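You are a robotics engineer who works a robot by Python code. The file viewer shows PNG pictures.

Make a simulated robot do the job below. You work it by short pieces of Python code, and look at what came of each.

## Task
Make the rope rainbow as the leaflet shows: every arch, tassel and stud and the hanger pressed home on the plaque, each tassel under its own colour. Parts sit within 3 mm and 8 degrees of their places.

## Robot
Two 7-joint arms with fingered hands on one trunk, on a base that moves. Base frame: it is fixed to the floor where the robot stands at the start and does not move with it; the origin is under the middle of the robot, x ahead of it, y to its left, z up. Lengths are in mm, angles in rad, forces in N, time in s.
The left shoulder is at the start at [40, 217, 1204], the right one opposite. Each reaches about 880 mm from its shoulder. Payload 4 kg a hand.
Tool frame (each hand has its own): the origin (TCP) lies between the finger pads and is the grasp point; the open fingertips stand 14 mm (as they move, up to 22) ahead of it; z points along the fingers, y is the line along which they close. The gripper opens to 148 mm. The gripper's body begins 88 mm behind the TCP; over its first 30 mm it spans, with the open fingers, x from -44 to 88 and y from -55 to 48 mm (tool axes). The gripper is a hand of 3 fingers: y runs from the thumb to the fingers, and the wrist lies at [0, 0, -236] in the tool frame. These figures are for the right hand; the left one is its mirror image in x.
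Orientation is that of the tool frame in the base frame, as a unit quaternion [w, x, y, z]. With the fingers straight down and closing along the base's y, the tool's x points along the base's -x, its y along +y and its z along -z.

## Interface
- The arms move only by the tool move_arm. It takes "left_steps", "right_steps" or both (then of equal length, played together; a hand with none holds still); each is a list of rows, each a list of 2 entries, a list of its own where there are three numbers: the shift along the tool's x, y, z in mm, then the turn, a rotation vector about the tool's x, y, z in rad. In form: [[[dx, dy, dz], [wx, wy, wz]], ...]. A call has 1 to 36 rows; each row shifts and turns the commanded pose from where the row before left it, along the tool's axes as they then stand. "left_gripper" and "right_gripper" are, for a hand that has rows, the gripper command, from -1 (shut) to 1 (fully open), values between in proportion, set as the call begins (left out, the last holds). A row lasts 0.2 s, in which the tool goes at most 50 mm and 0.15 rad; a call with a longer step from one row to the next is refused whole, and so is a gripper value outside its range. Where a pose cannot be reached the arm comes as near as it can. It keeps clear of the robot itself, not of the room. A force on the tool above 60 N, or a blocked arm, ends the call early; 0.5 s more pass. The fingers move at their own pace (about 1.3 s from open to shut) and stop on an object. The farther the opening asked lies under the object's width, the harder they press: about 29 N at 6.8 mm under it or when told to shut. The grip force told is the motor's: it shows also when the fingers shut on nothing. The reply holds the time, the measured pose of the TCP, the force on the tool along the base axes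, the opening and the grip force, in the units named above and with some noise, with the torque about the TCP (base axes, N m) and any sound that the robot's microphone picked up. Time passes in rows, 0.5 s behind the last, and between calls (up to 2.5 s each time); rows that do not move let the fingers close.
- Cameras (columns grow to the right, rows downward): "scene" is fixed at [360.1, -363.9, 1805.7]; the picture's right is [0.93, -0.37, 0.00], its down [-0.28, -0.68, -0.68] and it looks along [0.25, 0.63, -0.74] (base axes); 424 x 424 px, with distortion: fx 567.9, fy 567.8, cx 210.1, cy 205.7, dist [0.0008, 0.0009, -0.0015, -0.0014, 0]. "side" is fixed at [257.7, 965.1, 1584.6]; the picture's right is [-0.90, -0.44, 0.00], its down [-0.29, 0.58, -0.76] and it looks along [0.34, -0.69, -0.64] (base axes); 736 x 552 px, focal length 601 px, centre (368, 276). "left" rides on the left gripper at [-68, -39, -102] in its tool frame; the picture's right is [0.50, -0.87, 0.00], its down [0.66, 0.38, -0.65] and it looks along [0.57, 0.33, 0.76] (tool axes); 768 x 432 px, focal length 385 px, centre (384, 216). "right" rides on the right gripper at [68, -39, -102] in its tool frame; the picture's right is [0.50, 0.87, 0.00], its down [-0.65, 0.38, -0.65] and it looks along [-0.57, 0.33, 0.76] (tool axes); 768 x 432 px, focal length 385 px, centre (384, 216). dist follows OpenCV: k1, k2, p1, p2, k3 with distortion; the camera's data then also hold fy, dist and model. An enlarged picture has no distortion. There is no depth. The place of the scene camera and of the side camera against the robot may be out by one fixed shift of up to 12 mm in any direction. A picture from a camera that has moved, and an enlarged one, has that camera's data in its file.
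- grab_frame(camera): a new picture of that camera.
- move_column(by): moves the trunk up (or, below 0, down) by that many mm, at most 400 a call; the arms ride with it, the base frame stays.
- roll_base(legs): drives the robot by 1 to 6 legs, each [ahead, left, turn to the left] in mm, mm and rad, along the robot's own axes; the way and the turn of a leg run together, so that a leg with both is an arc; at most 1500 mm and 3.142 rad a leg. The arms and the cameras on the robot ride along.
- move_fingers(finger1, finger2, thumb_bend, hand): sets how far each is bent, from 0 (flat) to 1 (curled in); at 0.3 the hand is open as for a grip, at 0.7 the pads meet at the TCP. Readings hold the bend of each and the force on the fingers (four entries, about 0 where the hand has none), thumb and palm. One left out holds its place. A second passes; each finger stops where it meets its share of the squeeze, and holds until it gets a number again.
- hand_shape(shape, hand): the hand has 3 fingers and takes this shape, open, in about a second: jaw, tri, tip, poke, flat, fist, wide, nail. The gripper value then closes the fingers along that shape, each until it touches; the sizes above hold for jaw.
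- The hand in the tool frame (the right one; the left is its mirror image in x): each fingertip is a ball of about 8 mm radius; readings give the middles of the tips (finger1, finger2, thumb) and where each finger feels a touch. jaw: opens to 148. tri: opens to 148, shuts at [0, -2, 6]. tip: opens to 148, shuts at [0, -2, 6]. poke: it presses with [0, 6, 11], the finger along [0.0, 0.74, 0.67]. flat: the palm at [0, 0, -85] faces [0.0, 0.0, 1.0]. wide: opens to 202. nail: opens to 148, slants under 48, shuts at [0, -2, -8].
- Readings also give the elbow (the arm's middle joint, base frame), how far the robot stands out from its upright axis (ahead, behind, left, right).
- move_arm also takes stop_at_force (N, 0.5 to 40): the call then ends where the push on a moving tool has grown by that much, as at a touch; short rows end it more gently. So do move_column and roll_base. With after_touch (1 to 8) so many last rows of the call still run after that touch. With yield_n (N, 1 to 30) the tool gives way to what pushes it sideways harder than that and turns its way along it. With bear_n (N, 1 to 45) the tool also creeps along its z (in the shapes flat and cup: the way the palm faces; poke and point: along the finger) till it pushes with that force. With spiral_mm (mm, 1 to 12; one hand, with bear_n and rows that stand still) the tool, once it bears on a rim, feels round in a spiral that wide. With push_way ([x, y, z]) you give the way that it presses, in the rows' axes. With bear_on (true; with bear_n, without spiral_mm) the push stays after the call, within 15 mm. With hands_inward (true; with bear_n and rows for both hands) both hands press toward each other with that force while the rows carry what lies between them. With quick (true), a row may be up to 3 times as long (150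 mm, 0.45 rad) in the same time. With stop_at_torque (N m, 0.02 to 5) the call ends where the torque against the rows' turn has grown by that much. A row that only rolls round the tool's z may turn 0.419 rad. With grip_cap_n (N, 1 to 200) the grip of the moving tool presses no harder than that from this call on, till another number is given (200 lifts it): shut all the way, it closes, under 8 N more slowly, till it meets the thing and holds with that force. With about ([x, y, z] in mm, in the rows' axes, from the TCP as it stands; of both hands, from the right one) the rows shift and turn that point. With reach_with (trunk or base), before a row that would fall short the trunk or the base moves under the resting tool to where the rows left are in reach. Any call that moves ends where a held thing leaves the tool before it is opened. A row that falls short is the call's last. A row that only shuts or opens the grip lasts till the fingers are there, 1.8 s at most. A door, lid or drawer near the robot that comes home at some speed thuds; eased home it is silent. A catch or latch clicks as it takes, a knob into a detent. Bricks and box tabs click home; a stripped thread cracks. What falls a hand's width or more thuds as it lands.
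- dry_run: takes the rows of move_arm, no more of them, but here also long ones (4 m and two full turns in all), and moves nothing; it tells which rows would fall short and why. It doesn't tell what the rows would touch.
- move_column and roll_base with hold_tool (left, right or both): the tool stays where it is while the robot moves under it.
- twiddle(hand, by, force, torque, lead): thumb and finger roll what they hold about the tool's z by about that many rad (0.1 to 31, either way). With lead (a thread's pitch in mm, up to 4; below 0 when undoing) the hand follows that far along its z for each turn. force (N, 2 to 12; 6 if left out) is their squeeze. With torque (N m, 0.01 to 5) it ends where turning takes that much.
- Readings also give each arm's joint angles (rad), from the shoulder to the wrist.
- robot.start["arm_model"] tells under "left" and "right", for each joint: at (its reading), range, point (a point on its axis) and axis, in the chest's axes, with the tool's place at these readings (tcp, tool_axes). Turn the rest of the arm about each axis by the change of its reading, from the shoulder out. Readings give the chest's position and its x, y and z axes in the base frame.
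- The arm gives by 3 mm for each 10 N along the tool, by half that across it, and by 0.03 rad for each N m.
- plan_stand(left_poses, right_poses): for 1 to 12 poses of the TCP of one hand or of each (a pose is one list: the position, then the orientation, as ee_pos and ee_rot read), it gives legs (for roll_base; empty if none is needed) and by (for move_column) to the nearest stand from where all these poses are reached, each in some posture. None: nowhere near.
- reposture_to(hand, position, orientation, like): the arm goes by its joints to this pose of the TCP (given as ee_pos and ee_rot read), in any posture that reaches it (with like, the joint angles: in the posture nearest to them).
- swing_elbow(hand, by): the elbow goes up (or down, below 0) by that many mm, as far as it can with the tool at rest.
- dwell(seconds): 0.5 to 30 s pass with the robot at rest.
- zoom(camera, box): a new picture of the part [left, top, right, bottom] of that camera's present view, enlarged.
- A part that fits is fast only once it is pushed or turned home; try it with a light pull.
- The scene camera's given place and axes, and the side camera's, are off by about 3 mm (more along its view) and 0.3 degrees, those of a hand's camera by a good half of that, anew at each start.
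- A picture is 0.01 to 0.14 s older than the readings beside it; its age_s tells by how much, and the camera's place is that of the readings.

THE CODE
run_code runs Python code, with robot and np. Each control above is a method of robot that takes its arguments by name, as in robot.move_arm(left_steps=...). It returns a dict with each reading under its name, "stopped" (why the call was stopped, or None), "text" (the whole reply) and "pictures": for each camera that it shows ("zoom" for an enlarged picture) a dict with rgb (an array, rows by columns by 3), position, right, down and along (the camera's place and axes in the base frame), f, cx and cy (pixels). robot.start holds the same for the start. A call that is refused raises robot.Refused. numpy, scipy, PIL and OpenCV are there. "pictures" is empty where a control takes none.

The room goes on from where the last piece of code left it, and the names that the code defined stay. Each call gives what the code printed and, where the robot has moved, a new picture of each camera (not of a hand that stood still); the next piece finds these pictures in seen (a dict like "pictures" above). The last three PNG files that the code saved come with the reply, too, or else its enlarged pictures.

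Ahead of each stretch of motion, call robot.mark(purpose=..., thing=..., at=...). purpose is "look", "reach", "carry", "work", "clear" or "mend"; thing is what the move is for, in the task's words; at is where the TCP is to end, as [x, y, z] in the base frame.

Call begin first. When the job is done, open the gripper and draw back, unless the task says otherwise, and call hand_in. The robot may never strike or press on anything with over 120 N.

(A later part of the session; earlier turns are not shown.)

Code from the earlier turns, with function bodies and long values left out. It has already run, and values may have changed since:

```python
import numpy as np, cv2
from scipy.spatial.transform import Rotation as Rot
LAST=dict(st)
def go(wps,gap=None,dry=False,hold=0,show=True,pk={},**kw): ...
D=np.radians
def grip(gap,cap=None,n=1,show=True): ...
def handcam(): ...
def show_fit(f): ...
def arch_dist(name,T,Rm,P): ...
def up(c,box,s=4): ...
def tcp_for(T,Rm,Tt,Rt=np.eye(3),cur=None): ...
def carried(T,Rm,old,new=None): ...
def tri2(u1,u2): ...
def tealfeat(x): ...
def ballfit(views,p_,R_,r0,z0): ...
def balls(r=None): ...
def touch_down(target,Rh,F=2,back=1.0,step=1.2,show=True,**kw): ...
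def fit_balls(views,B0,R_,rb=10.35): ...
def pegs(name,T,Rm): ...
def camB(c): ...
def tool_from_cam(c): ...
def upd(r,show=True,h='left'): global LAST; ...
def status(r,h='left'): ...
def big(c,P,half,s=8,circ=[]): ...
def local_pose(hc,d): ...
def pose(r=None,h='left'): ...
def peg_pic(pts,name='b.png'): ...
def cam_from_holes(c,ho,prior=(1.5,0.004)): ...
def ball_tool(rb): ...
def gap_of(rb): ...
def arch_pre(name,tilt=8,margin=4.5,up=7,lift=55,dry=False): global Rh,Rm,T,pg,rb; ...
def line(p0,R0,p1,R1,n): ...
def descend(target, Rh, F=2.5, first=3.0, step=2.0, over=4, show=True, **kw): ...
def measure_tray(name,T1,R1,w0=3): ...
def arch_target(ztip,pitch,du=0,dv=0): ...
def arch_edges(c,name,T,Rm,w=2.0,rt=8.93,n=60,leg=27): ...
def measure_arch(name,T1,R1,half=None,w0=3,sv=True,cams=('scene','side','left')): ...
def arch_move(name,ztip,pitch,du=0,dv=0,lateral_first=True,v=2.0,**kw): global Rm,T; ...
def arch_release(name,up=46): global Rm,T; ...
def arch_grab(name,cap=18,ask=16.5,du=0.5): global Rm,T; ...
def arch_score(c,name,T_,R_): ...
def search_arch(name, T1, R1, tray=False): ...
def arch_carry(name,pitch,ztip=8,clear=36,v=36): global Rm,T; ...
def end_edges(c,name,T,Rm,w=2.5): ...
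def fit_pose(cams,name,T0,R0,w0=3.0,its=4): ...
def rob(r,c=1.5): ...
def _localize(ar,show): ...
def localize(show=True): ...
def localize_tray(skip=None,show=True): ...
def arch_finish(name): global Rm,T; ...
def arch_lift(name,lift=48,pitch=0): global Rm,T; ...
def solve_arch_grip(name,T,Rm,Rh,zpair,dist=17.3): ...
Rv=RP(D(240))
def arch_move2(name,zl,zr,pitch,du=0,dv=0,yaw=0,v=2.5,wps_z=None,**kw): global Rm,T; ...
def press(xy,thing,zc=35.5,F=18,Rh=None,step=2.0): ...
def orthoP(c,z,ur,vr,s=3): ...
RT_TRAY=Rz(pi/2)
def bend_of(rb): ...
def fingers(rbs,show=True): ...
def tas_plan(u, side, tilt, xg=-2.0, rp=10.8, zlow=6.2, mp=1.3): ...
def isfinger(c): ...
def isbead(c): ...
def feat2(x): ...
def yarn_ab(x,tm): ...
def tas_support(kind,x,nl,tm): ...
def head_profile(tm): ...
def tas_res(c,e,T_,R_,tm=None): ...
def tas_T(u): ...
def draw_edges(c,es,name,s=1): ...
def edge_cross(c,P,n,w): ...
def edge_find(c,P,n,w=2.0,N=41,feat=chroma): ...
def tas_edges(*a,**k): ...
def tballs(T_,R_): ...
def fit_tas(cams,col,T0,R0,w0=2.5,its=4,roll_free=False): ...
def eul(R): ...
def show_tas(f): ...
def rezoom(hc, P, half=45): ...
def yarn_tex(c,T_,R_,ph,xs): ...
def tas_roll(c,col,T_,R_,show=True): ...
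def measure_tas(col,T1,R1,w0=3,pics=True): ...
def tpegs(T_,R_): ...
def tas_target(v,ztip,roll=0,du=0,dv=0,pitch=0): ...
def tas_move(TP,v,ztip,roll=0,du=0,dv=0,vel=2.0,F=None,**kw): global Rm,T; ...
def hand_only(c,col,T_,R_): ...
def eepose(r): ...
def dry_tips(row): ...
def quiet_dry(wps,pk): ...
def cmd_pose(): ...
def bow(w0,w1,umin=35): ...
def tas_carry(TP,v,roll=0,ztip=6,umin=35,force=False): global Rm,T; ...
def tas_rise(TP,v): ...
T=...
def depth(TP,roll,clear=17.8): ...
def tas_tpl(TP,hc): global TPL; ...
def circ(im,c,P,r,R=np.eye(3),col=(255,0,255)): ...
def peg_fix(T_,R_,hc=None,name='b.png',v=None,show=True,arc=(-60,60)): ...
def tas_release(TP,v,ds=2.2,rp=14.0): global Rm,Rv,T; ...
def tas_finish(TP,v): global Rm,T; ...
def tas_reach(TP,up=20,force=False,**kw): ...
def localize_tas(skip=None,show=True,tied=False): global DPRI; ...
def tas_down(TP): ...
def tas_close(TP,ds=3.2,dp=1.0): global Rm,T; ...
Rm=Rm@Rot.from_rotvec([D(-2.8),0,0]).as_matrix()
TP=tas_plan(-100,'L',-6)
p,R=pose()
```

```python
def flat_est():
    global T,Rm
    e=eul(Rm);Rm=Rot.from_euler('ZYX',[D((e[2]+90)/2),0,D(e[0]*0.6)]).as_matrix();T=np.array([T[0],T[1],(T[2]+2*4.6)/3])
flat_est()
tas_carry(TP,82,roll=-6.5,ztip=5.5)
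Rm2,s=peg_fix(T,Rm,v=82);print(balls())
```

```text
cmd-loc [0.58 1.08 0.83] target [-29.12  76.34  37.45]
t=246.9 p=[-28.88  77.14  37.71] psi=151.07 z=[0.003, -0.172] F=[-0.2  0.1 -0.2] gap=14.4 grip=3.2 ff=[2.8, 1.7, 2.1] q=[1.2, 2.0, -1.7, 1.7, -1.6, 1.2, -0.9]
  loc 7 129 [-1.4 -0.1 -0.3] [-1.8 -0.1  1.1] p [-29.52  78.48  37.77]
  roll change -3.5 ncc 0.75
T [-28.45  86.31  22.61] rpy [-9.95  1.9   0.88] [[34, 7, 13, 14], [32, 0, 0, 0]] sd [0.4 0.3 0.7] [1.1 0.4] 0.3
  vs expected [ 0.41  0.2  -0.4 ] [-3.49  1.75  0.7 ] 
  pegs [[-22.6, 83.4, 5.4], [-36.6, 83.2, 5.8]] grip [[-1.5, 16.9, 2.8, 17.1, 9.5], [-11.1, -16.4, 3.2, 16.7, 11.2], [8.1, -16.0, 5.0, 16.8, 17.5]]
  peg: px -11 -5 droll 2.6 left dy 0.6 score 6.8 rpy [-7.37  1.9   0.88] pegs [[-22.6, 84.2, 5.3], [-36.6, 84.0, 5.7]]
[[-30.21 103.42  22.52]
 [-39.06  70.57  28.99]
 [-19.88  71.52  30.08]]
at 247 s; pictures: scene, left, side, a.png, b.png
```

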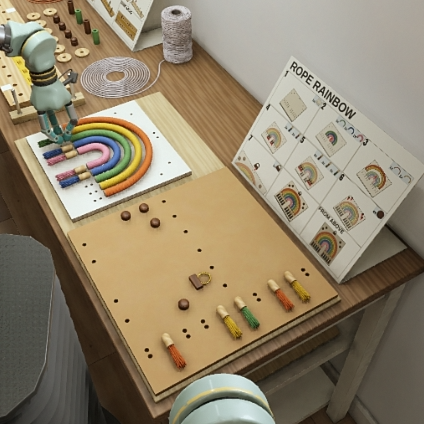

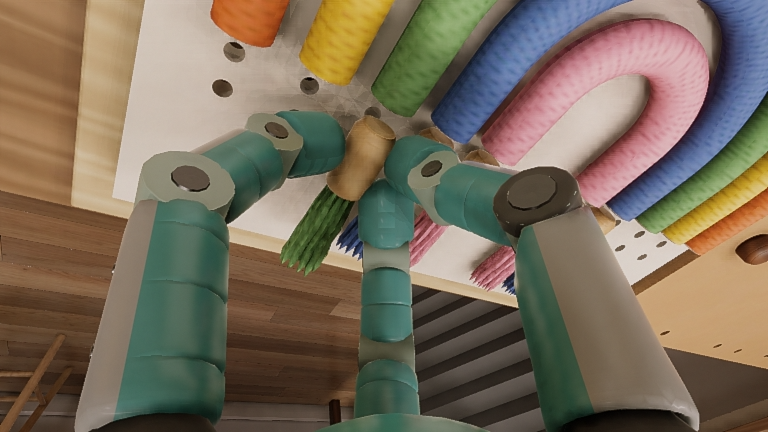

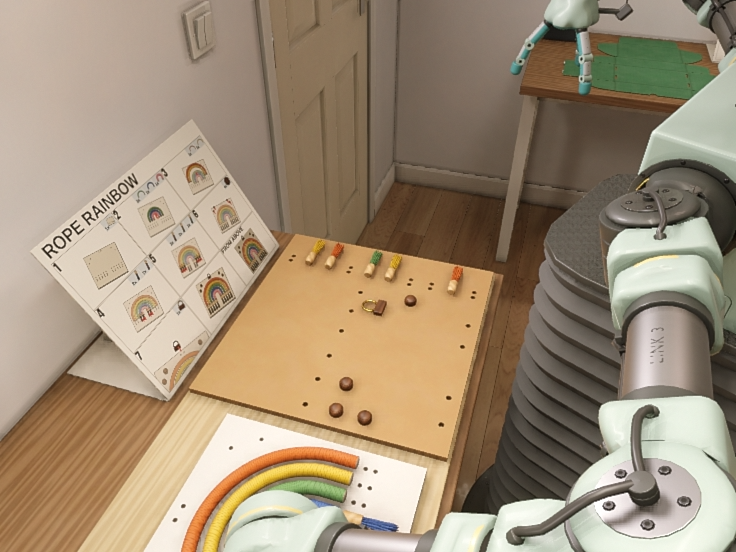

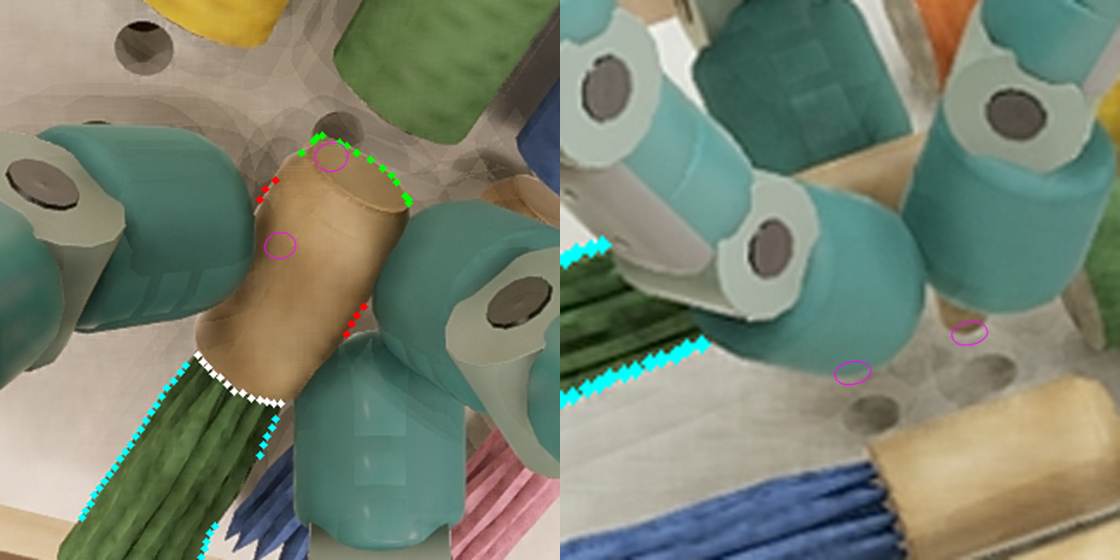

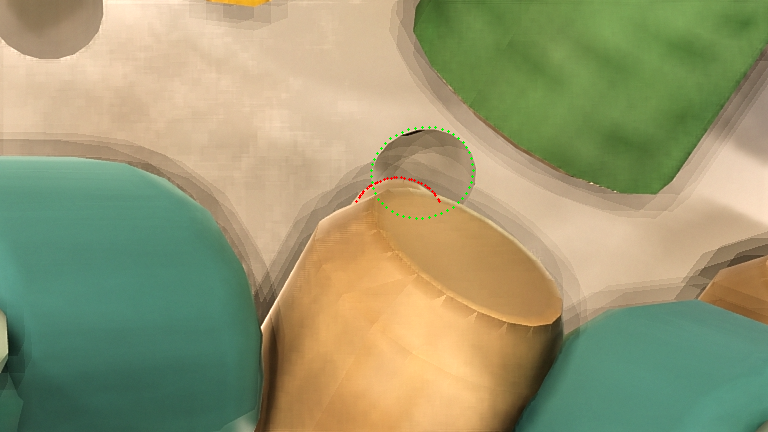

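```python
Rm=Rm2
tas_move(TP,82,-4.2,roll=-7,dv=0.2,F=3,vel=2.0);print(balls())
```

```text
move [-0.57 -2.08 -9.74] [ 0.39 -1.9  -0.88]
t=248.7 p=[-31.25  74.21  27.9 ] psi=149.94 z=[0.034, -0.164] F=[-0.8  1.2  1.3] gap=14.5 grip=3.7 ff=[2.7, 2.6, 3.1] q=[1.3, 2.0, -1.8, 1.7, -1.6, 1.2, -0.9]
  loc 6 124 [-1.1 -0.8 -0.6] [-1.4  0.5  1.3] p [-31.01  75.56  27.72]
  roll change -3.0 ncc 0.56
T [-29.25  83.36  12.58] rpy [-9.96 -3.22  0.86] [[42, 6, 14, 14], [26, 0, 0, 0]] sd [0.5 0.4 0.8] [1.3 0.5] 0.26
  vs expected [ 0.01 -0.12 -0.12] [-3.03 -3.12  0.95] 
  pegs [[-21.9, 80.5, -4.1], [-35.8, 80.3, -4.9]] grip [[-1.2, 17.0, 3.1, 17.3, 10.5], [-11.0, -16.2, 3.9, 16.7, 13.4], [8.2, -16.0, 4.6, 16.7, 15.9]]
[[-30.74 100.62  12.66]
 [-40.37  67.88  18.55]
 [-21.23  68.49  20.31]]
at 249 s; pictures: scene, left, side, a.png
```

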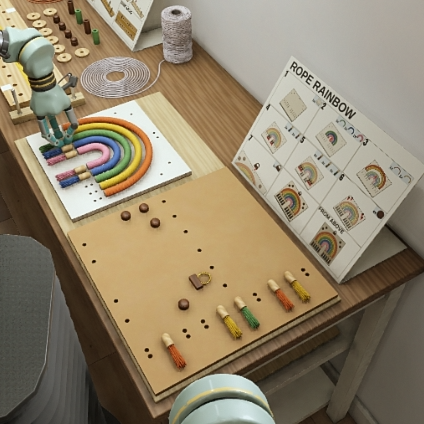

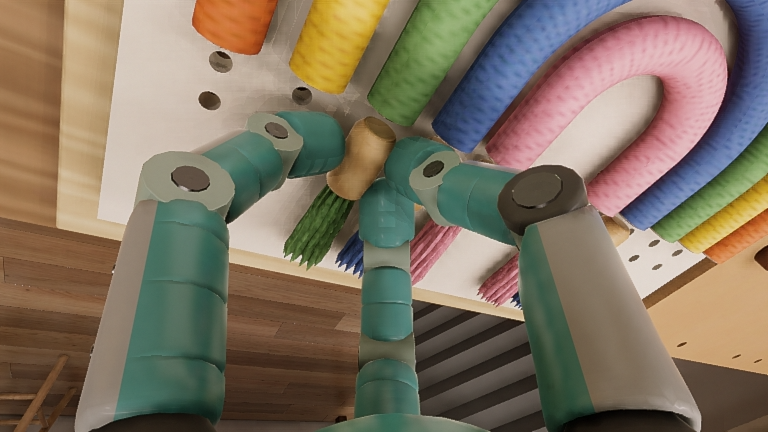

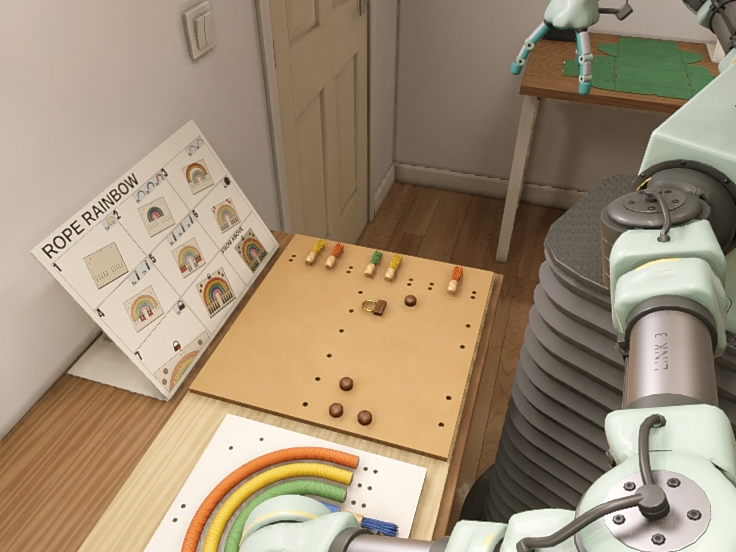

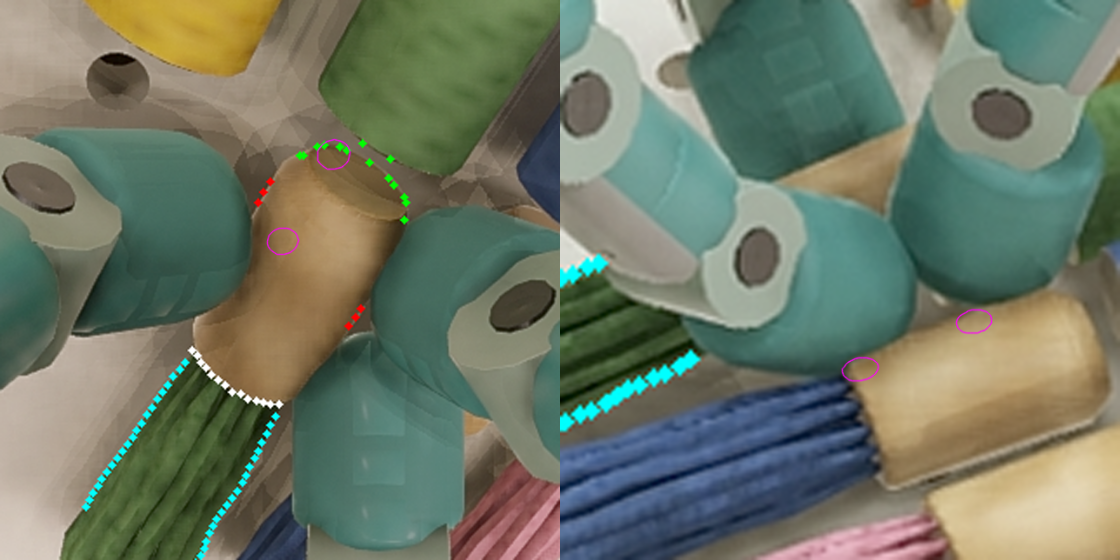

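```python
tas_release(TP,82,ds=2.4,rp=13.3)
if T[2]<10 and abs(T[1]-82)<1.8: tas_finish(TP,82)
```

```text
t=250.1 p=[-29.5   73.94  28.99] psi=149.91 z=[0.035, -0.163] F=[-0.3  2.1  2.2] gap=17.3 grip=1.9 ff=[0.0, 1.0, 3.1] q=[1.3, 2.1, -1.8, 1.7, -1.6, 1.2, -0.9]
[[-23.4, 12.8, 5.7], [7.7, 4.2, 5.2], [-0.5, -9.1, 5.8]]
  loc 5 121 [-2.3 -0.3  0.2] [-1.8  0.7  1. ] p [-30.6   75.75  28.44]
  roll change 0.5 ncc 0.6
T [-29.33  81.42   6.59] rpy [-4.47  1.85 -2.59] [[44, 14, 14, 15], [17, 0, 0, 0]] sd [0.5 0.3 0.8] [1.2 0.5] 0.31
  vs expected [-0.46 -1.26 -3.79] [ 0.48  3.48 -2.93] 
  pegs [[-23.6, 79.8, -10.9], [-37.5, 80.4, -10.4]] grip [[-1.3, 21.7, 9.5, 23.7, 23.8], [-11.2, -14.7, 12.5, 19.3, 40.3], [10.1, -13.6, 13.3, 19.0, 44.5]]
t=251.1 p=[-29.76  73.85  32.4 ] psi=149.87 z=[0.03, -0.158] F=[ 0.3 -0.2  0.6] gap=19.2 grip=0.1 ff=[0.0, 0.1, 0.0] q=[1.2, 2.1, -1.8, 1.8, -1.6, 1.2, -0.9]
   >> stopped in row 3 (left hand): the held thing left the tool; the commanded pose is now the measured one
  loc 5 117 [-1.2  0.8  0.8] [-2.   0.8  1.2] p [-31.46  74.18  32.35]
  roll change -4.5 ncc 0.71
T [-28.63  81.86   7.79] rpy [-4.5   0.03 -1.86] [[41, 21, 12, 15], [16, 8, 0, 0]] sd [0.2 0.1 0.2] [0.5 0.3] 0.26
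  vs expected [-0.13 -0.14 -0.41] [-4.5   0.03 -1.86] 
  pegs [[-22.3, 80.3, -9.5], [-36.3, 80.7, -9.4]] grip [[-2.3, 19.5, 12.3, 23.0, 32.2], [-14.2, -18.4, 14.7, 23.6, 38.7], [11.3, -18.1, 16.3, 24.4, 42.0]]
t=253.9 p=[-29.54  77.48  34.71] psi=150.23 z=[0.001, 0.001] F=[ 0.6 -0.9  3.9] gap=0.0 grip=14.2 ff=[0.0, 0.0, 0.0] q=[1.1, 2.0, -1.7, 1.8, -1.8, 1.2, -0.6]
   >> heard: snap
   >> stopped in row 11 (left hand): the force on the tool changed by as much as was asked; the commanded pose now lies on the row's line, as far along as the tool got
SNAP True
at 254 s; pictures: scene, left, side, a.png
```

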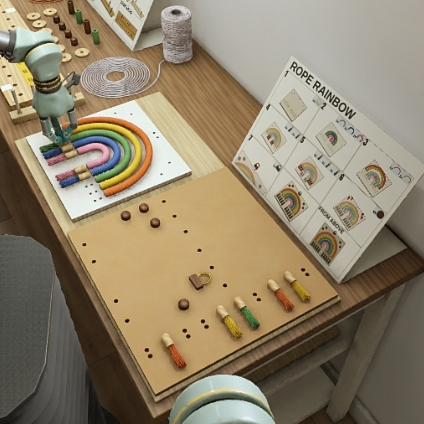

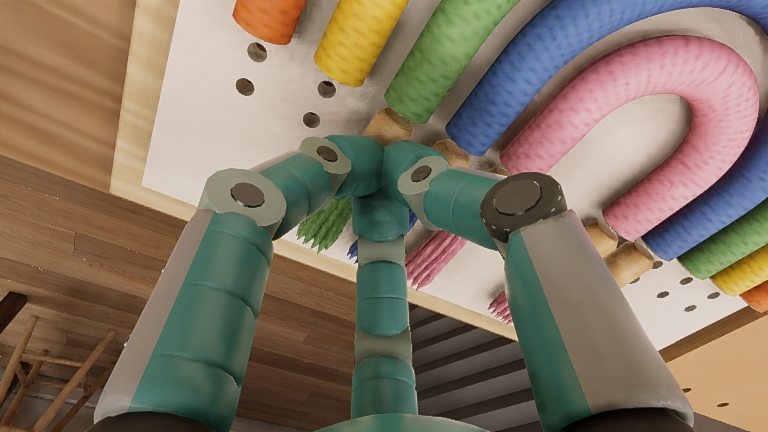

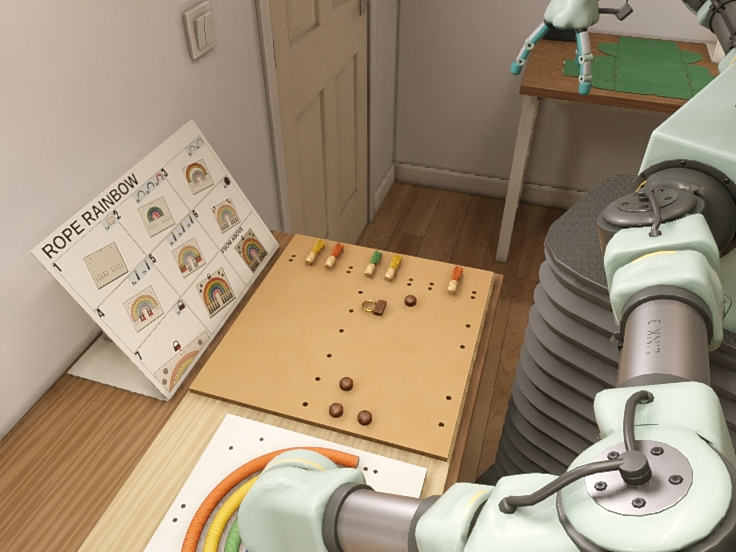

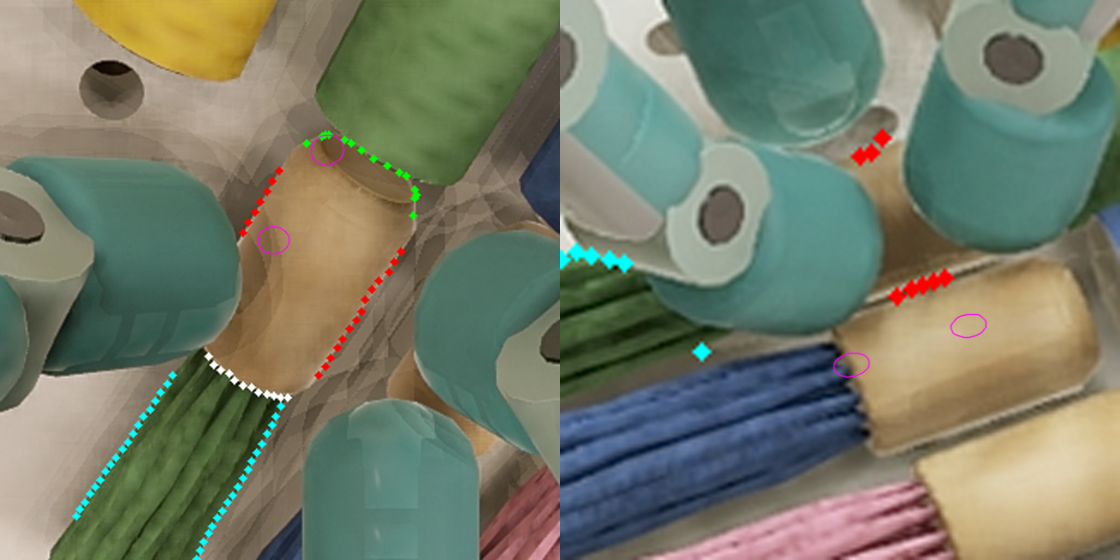

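```python
def tas_finish(TP,v):
    global T,Rm
    sgv=1 if v>0 else -1;p,R=pose();top=np.array([-30.5,v-2.3*sgv,42])
    r=go([(p+[0,0,6],R,5),(top,Rv,7)],pk=dict(v=7,w=0.06,acc=8,vend=3,vstart=2.5,blend=4));localize(False)
    if r['stopped']: go([(top,Rv)],pk=dict(v=7,w=0.06,acc=8,vend=3,vstart=3));localize(False)
    T,Rm=measure_tas(TP['col'],np.array([-28.5,v,8.2]),np.eye(3))
    if T[2]<10.3 and abs(T[1]-v)<2 and pose()[0][2]>39:
        ok=press((-30.5,v-2.3*sgv),TP['col']+' tassel',zc=34);localize(False);print('SNAP',ok);return ok
    return False
TP=tas_plan(100,'R',-6)
if tas_reach(TP):
    if tas_down(TP): tas_close(TP,ds=2.6)
```

```text
t=258.7 p=[  90.68 -537.66   35.76] psi=179.70 z=[-0.106, -0.001] F=[ 0.3 -0.3 -0.6] gap=16.8 grip=0.0 ff=[0.0, 0.0, 0.0] q=[1.3, 0.5, -1.4, 1.6, -2.4, 2.0, 0.8]
[[-8.4, 3.8, 5.6], [7.3, 4.6, 5.9], [-0.3, -27.8, 5.8]] [0.69, 0.7, 0.59]
  loc 180 [-1.   0.7 -0. ] [-0.4 -0.3 -0. ] p [  89.58 -537.5    36.48]
  err [ 0.09  1.   -2.25] [[10.3, 16.7, 23.1, 28.6, 54.1], [-11.1, 17.7, 23.0, 29.0, 52.4], [-0.9, -19.5, 19.1, 27.3, 44.4]]
T [ 100.19 -536.35    5.21] rpy [ 0.   -0.44 89.76] [[34, 19, 10, 15], [44, 6, 1, 0]] sd [0.2 0.3 0.5] [0.9 0.3] 0.28
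t=261.9 p=[  91.87 -540.45   18.34] psi=-179.76 z=[-0.106, -0.001] F=[0.1 0.9 1. ] gap=18.1 grip=1.0 ff=[0.1, 0.1, 1.5] q=[1.2, 0.5, -1.4, 1.5, -2.4, 2.0, 0.8]
  loc 179 [-1.5  0.4  0.1] [-0.1 -1.  -0.2] p [  90.31 -539.98   18.68]
[[6.0, 16.1, 5.0, 16.8, 17.1], [-13.7, 16.9, 5.2, 17.6, 17.0], [-3.1, -20.2, 1.2, 20.3, 3.5]] [None, None, [0.4, -28.6, 14.5]]
t=262.8 p=[  92.46 -540.08   19.39] psi=-179.65 z=[-0.101, -0.002] F=[1.2 0.5 3.8] gap=16.7 grip=3.0 ff=[0.1, 0.0, 5.0] q=[1.2, 0.5, -1.4, 1.5, -2.4, 2.0, 0.8]
[[-6.7, 3.7, 6.0], [7.3, 4.6, 5.9], [-0.2, -26.7, 6.5]] [0.7, 0.69, 0.62] [None, None, [0.2, -28.5, 15.3]]
  loc 105 [-1.   0.4  0.2] [-0.1 -0.4 -0.2] p [  91.33 -539.89   19.65]
  roll change 6.5 ncc 0.94
T [ 101.34 -537.03    5.49] rpy [ 6.5   0.05 90.12] [[42, 13, 14, 15], [39, 6, 3, 5]] sd [0.2 0.2 0.3] [0.7 0.3] 0.36
[[6.7, 16.8, 3.4, 17.2, 11.3], [-13.0, 17.7, 3.5, 18.0, 11.1], [-2.5, -18.6, 3.3, 18.9, 10.1]]
at 263 s; pictures: scene, left, side, c.png, a.png, b.png
```

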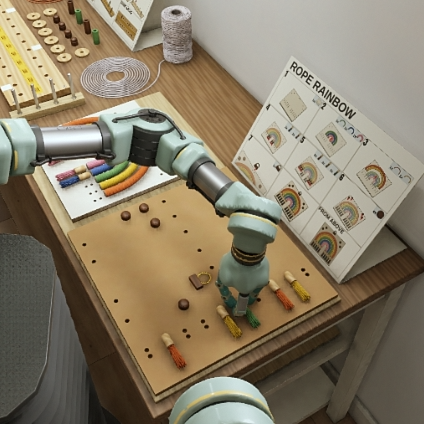

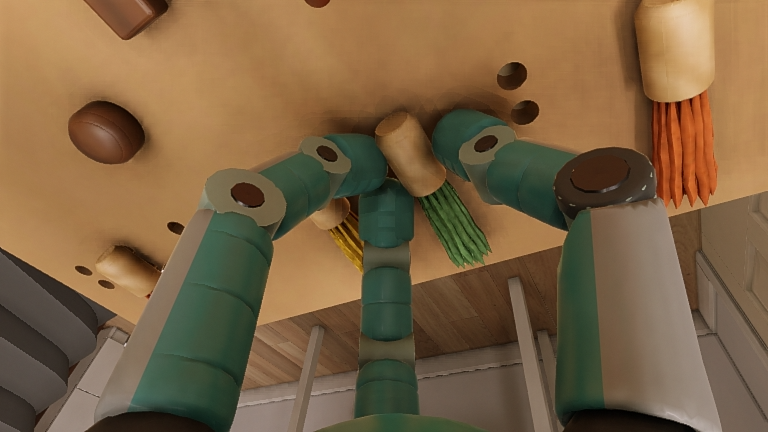

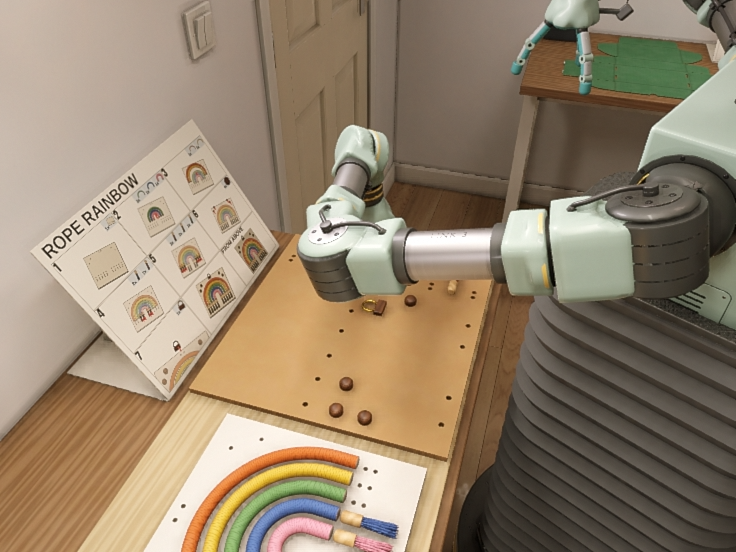

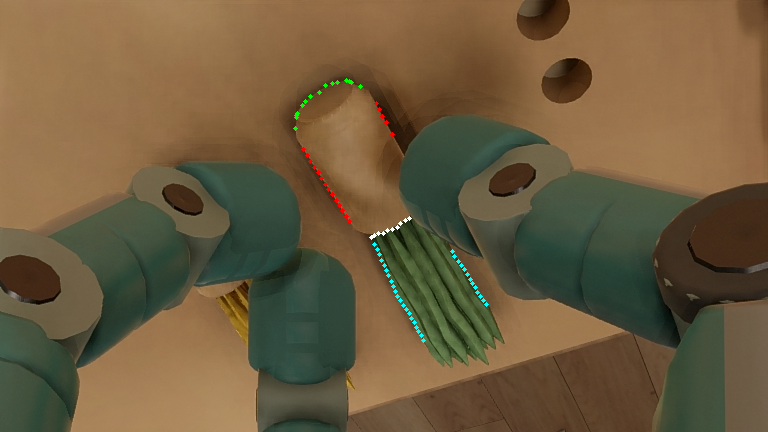

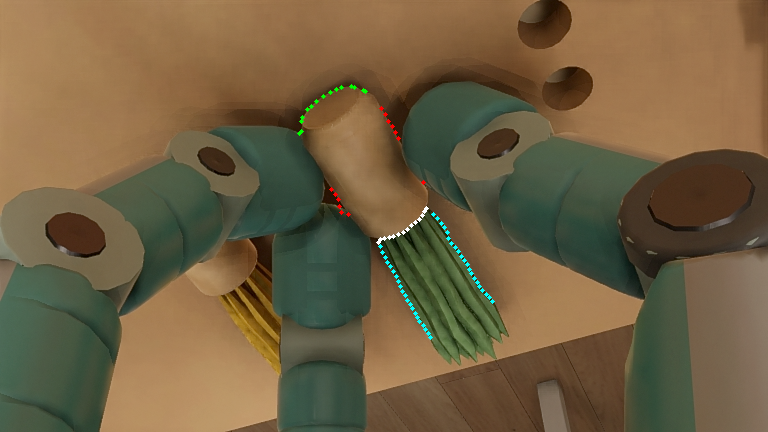

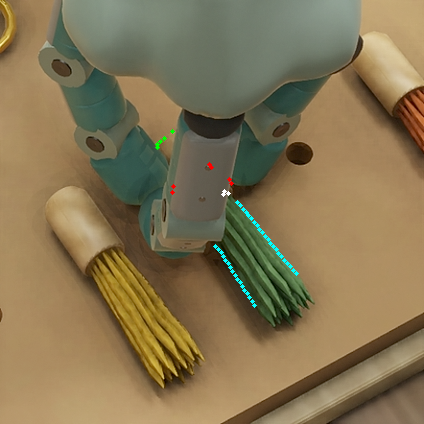

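```python
p,R=pose()
go([(p+[-0.5,0.9,1.7],R)],pk=dict(v=2,acc=5,vend=2,vstart=2));tas_close(TP,ds=3.0)
```

```text
t=263.3 p=[  90.38 -538.89   19.55] psi=-179.75 z=[-0.103, -0.002] F=[ 0.6 -0.1  1.9] gap=16.7 grip=1.5 ff=[0.0, 0.1, 2.3] q=[1.2, 0.5, -1.4, 1.6, -2.4, 2.0, 0.8]
t=264.3 p=[  91.19 -539.6    18.68] psi=-179.69 z=[-0.108, 0.001] F=[ 1.4 -0.4  0.3] gap=13.3 grip=7.9 ff=[3.2, 4.6, 8.7] q=[1.2, 0.5, -1.4, 1.6, -2.4, 2.0, 0.8]
[[-7.8, 5.5, 6.2], [6.8, 6.5, 5.9], [0.1, -21.6, 5.8]] [0.69, 0.69, 0.63] [[-7.3, -0.8, 6.4], [5.7, 1.0, 7.4], [0.0, -16.1, 6.5]]
  loc 107 [-0.8  0.3 -0.2] [ 0.1  0.1 -0.2] p [  90.48 -539.23   19.07]
  roll change -3.0 ncc 0.95
T [  98.34 -535.72    6.4 ] rpy [-2.99 -0.7  88.69] [[40, 10, 13, 15], [39, 2, 0, 4]] sd [0.1 0.2 0.3] [0.6 0.3] 0.39
[[6.8, 16.0, 4.6, 16.7, 16.0], [-13.5, 16.4, 5.2, 17.2, 17.7], [-3.1, -16.0, -0.1, 16.0, -0.2]]
at 264 s; pictures: scene, left, side, a.png, b.png
```

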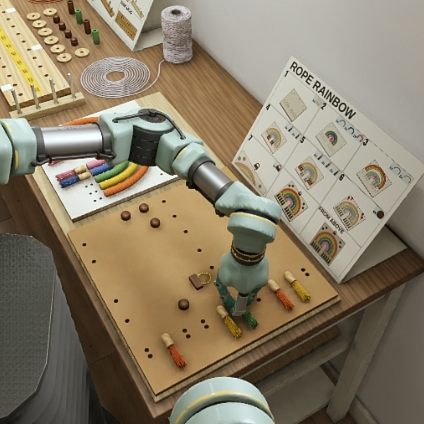

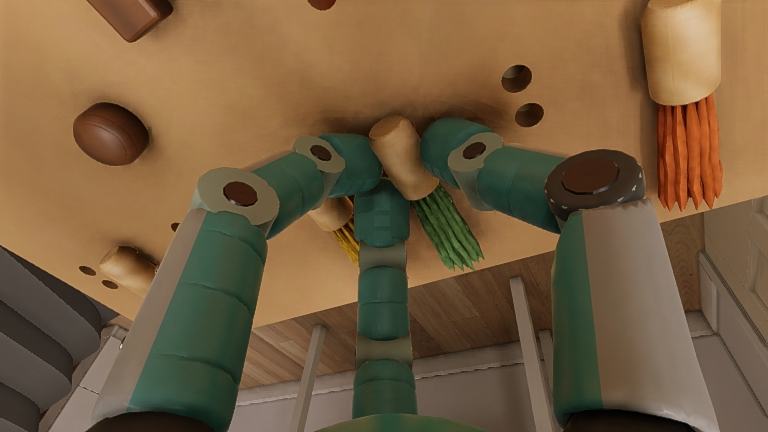

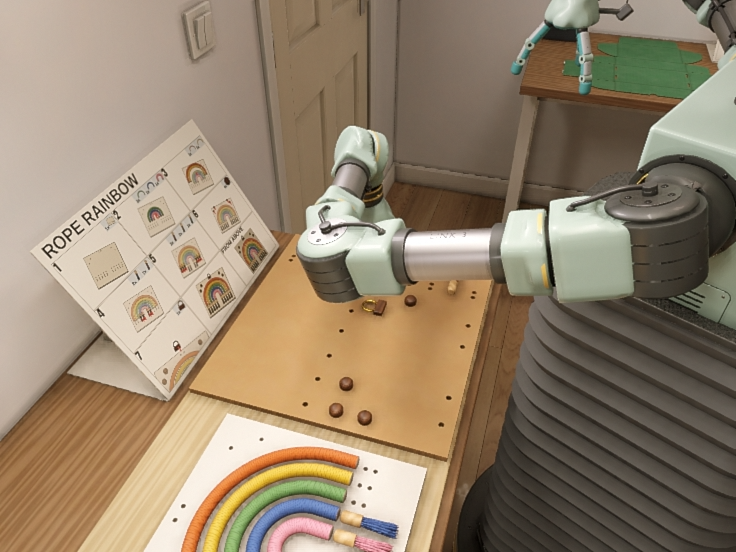

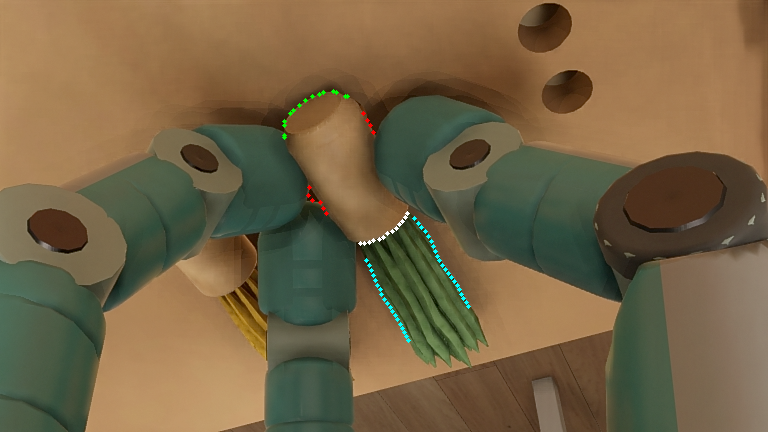

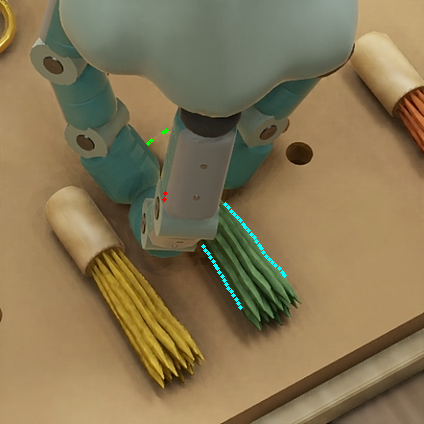

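```python
tas_carry(TP,-82,roll=6,ztip=5.5)
Rm2,s=peg_fix(T,Rm,v=-82);print(balls())
```

```text
cmd-loc [ 0.37  0.55 -0.03] target [-31.94 -78.11  36.48]
t=269.6 p=[-33.29 -77.1   36.09] psi=91.67 z=[-0.019, 0.263] F=[-0.5 -0.1 -0.1] gap=13.3 grip=8.3 ff=[3.9, 5.2, 8.1] q=[1.4, 1.7, -1.9, 2.4, -2.5, 1.8, -1.0]
  loc 6 84 [ 0.4 -0.5  0.1] [-0.8 -0.5  0.3] p [-33.23 -77.45  35.63]
  roll change 0.5 ncc 0.81
T [-29.89 -83.2   21.24] rpy [ 6.57 -1.15 -0.44] [[28, 5, 14, 13], [22, 3, 14, 0], [20, 2, 0, 7]] sd [0.1 0.2 0.2] [0.5 0.3] 0.63
  vs expected [-0.14 -0.08 -0.59] [ 0.51 -1.43 -0.56] 
  pegs [[-23.1, -81.3, 4.2], [-37.1, -81.2, 3.9]] grip [[7.0, 15.4, 5.1, 16.2, 18.4], [-13.1, 15.2, 6.6, 16.5, 23.5], [-2.8, -15.9, 0.7, 15.9, 2.7]]
  peg: px -5 6 droll 1.1 left dy 3.9 score 7.0 rpy [ 7.71 -1.15 -0.44] pegs [[-23.1, -80.9, 4.2], [-37.1, -80.8, 3.9]]
[[-22.9  -68.53  28.28]
 [-43.01 -68.77  29.35]
 [-32.79 -99.01  20.18]]
at 270 s; pictures: scene, left, side, a.png, b.png
```

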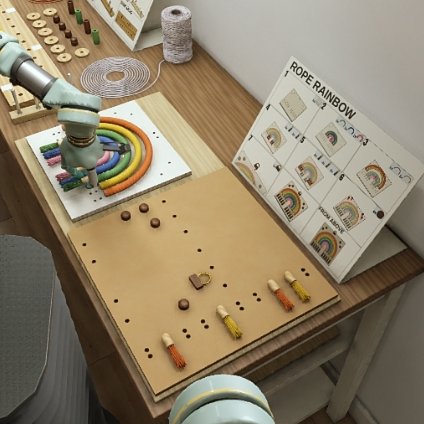

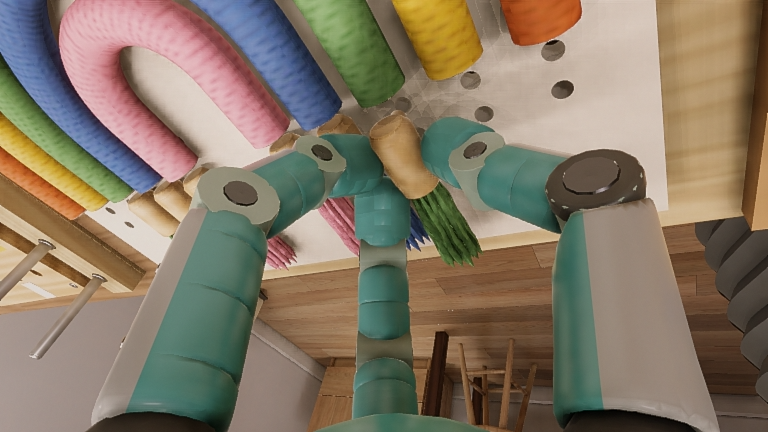

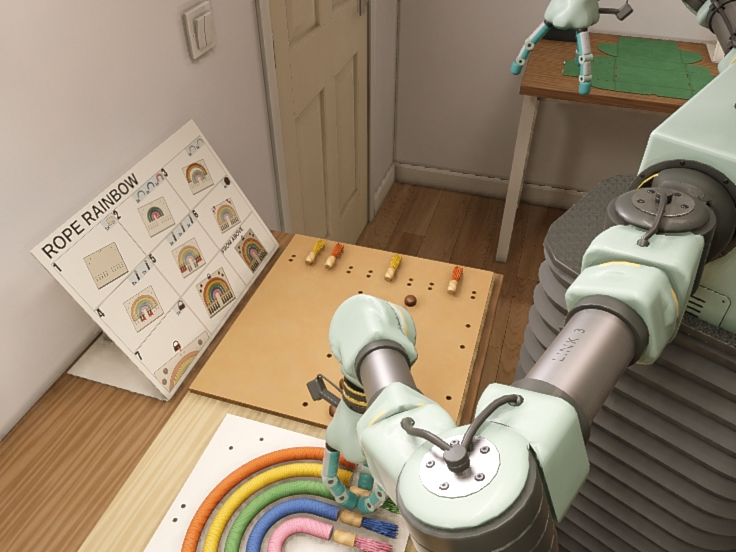

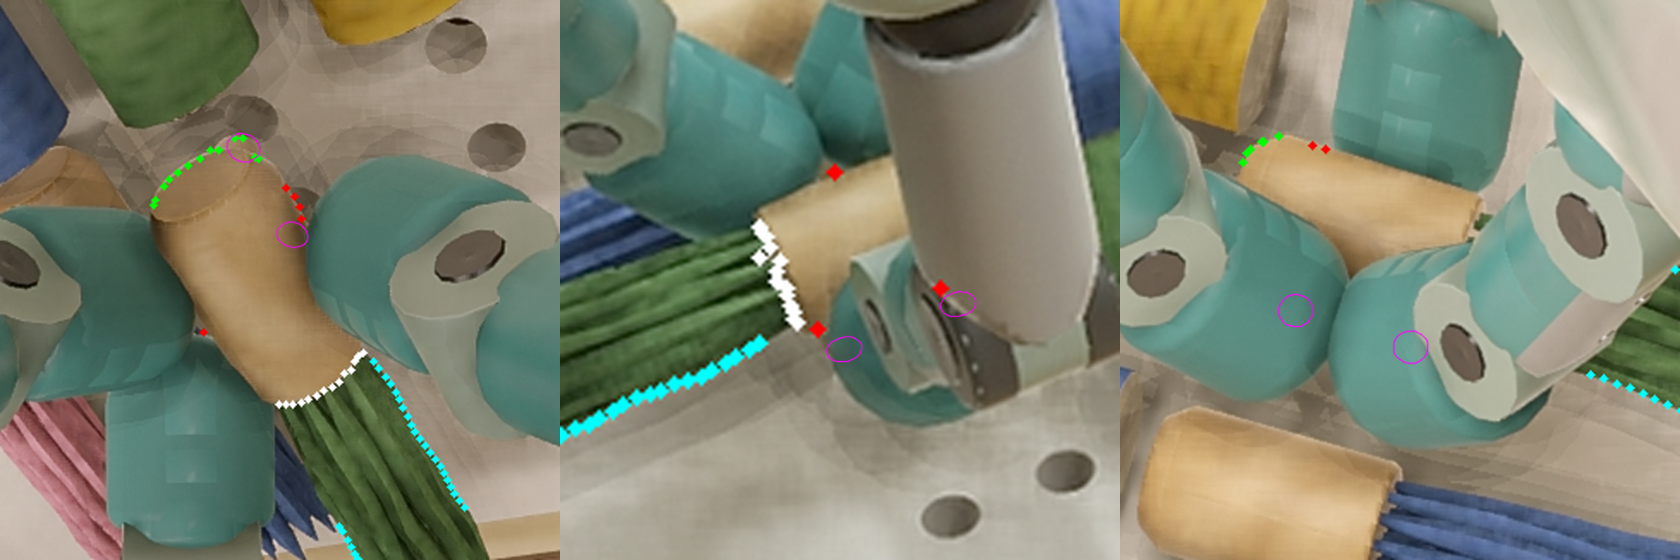

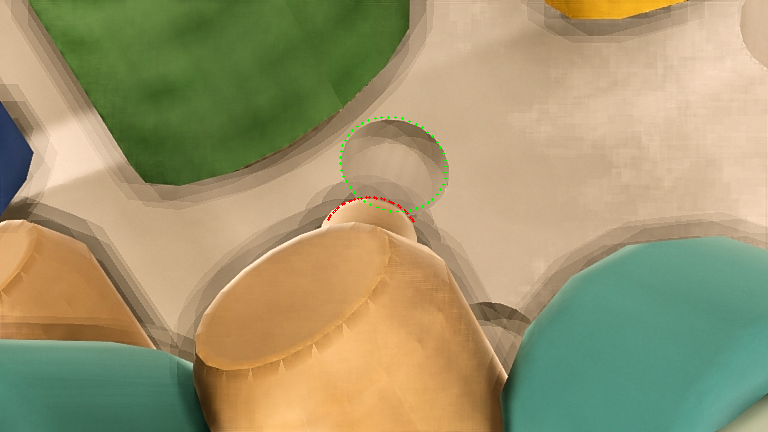

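```python
Rm=Rm2
tas_move(TP,-82,-4.2,roll=6,dv=0.2,F=3,vel=2.0);print(balls())
if tpegs(T,Rm)[:,2].max()<-2.7 and not LAST['stopped']:
    tas_release(TP,-82,ds=2.5,rp=13.5)
    if T[2]<10 and abs(T[1]+82)<1.8: tas_finish(TP,-82)
```

```text
move [ 1.74 -0.01 -8.35] [-1.7   1.15  0.43]
t=270.9 p=[-30.69 -77.4   28.51] psi=91.75 z=[-0.036, 0.24] F=[0.1 0.9 0.5] gap=13.3 grip=9.6 ff=[4.3, 5.6, 7.7] q=[1.4, 1.7, -1.9, 2.3, -2.5, 1.8, -1.0]
  loc 2 99 [ 1.3 -0.1  0.3] [-0.7  0.9 -0.1] p [-31.5  -78.45  28.02]
  roll change 1.0 ncc 0.8
T [-28.23 -84.43  13.95] rpy [7.34 0.11 0.07] [[40, 5, 14, 13], [23, 3, 14, 0], [14, 2, 0, 7]] sd [0.1 0.2 0.2] [0.5 0.3] 0.63
  vs expected [0.16 0.12 0.29] [1.   0.34 0.1 ] 
  pegs [[-21.9, -82.2, -3.2], [-35.9, -82.2, -3.2]] grip [[6.9, 15.4, 4.4, 16.0, 15.7], [-13.2, 15.3, 5.7, 16.3, 20.6], [-3.0, -15.9, 1.1, 16.0, 4.0]]
[[ -21.38  -69.66   20.22]
 [ -41.47  -70.01   21.62]
 [ -31.18 -100.39   13.01]]
t=271.9 p=[-30.69 -77.8   28.36] psi=91.71 z=[-0.035, 0.239] F=[-0.3  0.3  0.1] gap=17.8 grip=0.1 ff=[0.0, 0.0, 0.1] q=[1.4, 1.7, -1.9, 2.3, -2.5, 1.8, -1.0]
[[-10.6, 5.4, 5.9], [8.5, 6.1, 6.5], [0.2, -26.1, 6.3]]
  loc 2 96 [ 1.2 -0.1  0.3] [-0.7  0.9  0. ] p [-31.48 -78.78  27.86]
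  roll change 7.5 ncc 0.81
T [-29.38 -85.06  11.6 ] rpy [11.19 -2.98 -0.65] [[42, 14, 15, 15], [43, 11, 14, 0], [15, 10, 0, 7]] sd [0.1 0.1 0.1] [0.4 0.3] 0.48
  vs expected [-1.02 -1.85  0.52] [ 7.52 -3.03 -0.69] 
  pegs [[-22.1, -81.8, -5.0], [-36.1, -81.6, -5.7]] grip [[11.0, 17.2, 4.6, 17.8, 15.1], [-13.7, 17.1, 6.3, 18.3, 20.1], [-1.6, -19.6, 3.7, 19.9, 10.6]]
at 272 s; pictures: scene, left, side, a.png
```

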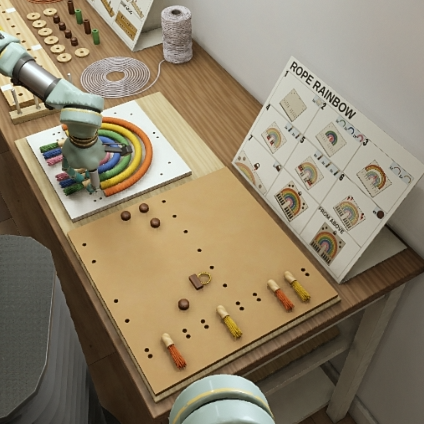

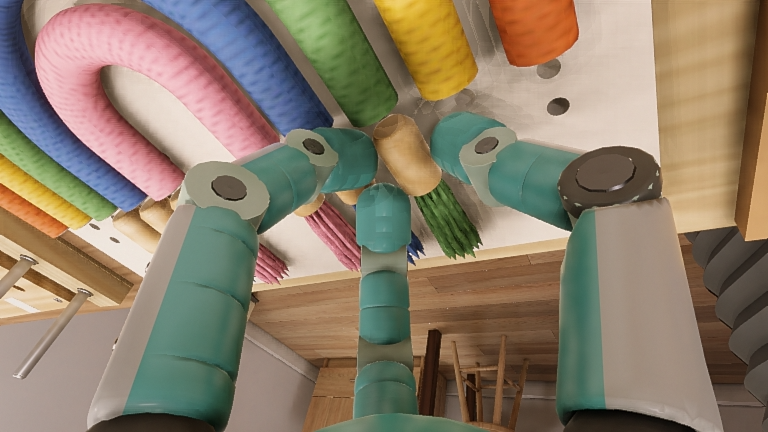

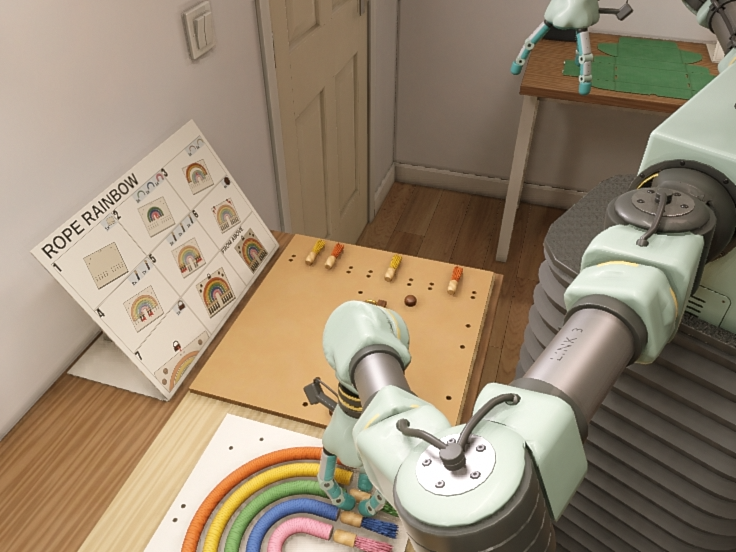

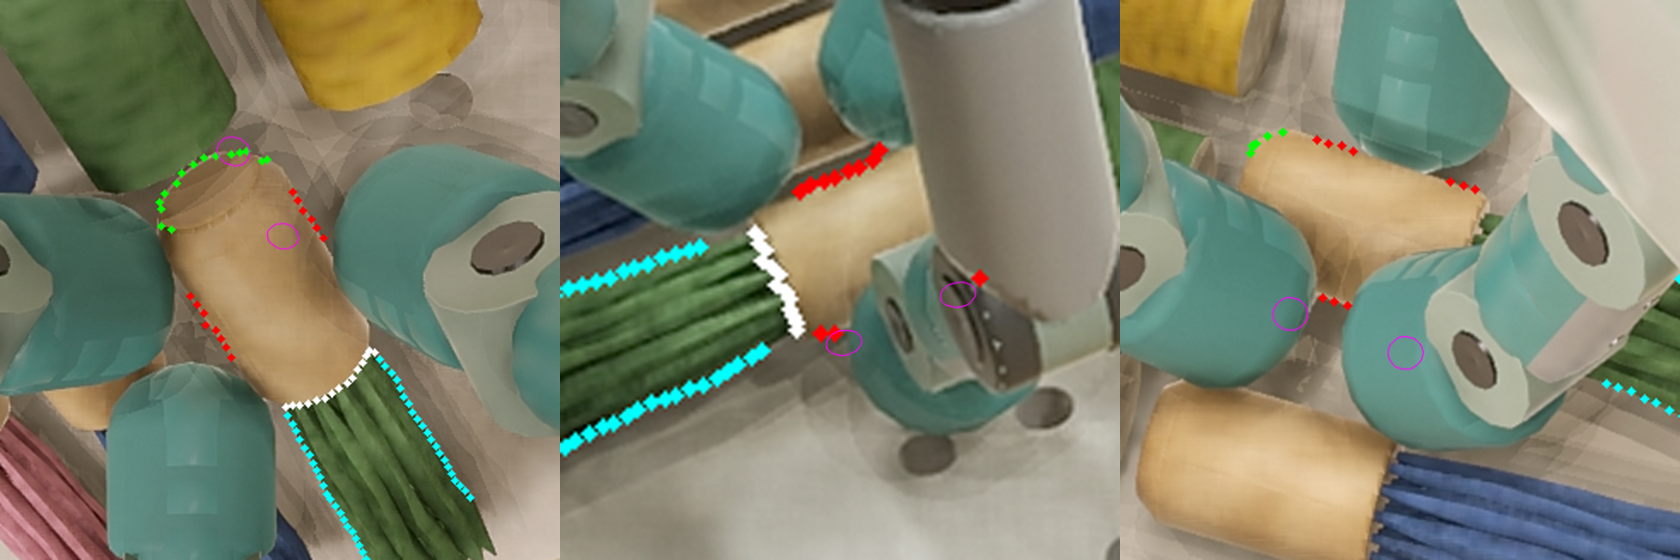

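```python
T,Rm=measure_tas('green',T,Rm,w0=4);print(balls())
```

```text
loc 2 97 [ 1.2 -0.1  0.3] [-0.6  1.   0.1] p [-31.47 -78.78  27.88]
  roll change 0.0 ncc 0.8
T [-29.4  -85.07  11.59] rpy [11.19 -3.03 -0.76] [[41, 16, 15, 14], [43, 13, 14, 0], [16, 10, 0, 7]] sd [0.1 0.1 0.1] [0.4 0.2] 0.49
  vs expected [-0.02 -0.01 -0.01] [ 0.01 -0.06 -0.11] 
  pegs [[-22.1, -81.8, -5.0], [-36.0, -81.6, -5.8]] grip [[11.0, 17.2, 4.6, 17.9, 15.1], [-13.7, 17.1, 6.3, 18.3, 20.2], [-1.5, -19.6, 3.7, 19.9, 10.7]]
[[ -18.58  -69.19   20.07]
 [ -43.41  -69.3    20.36]
 [ -31.15 -104.98   11.33]]
at 272 s; pictures: a.png
```

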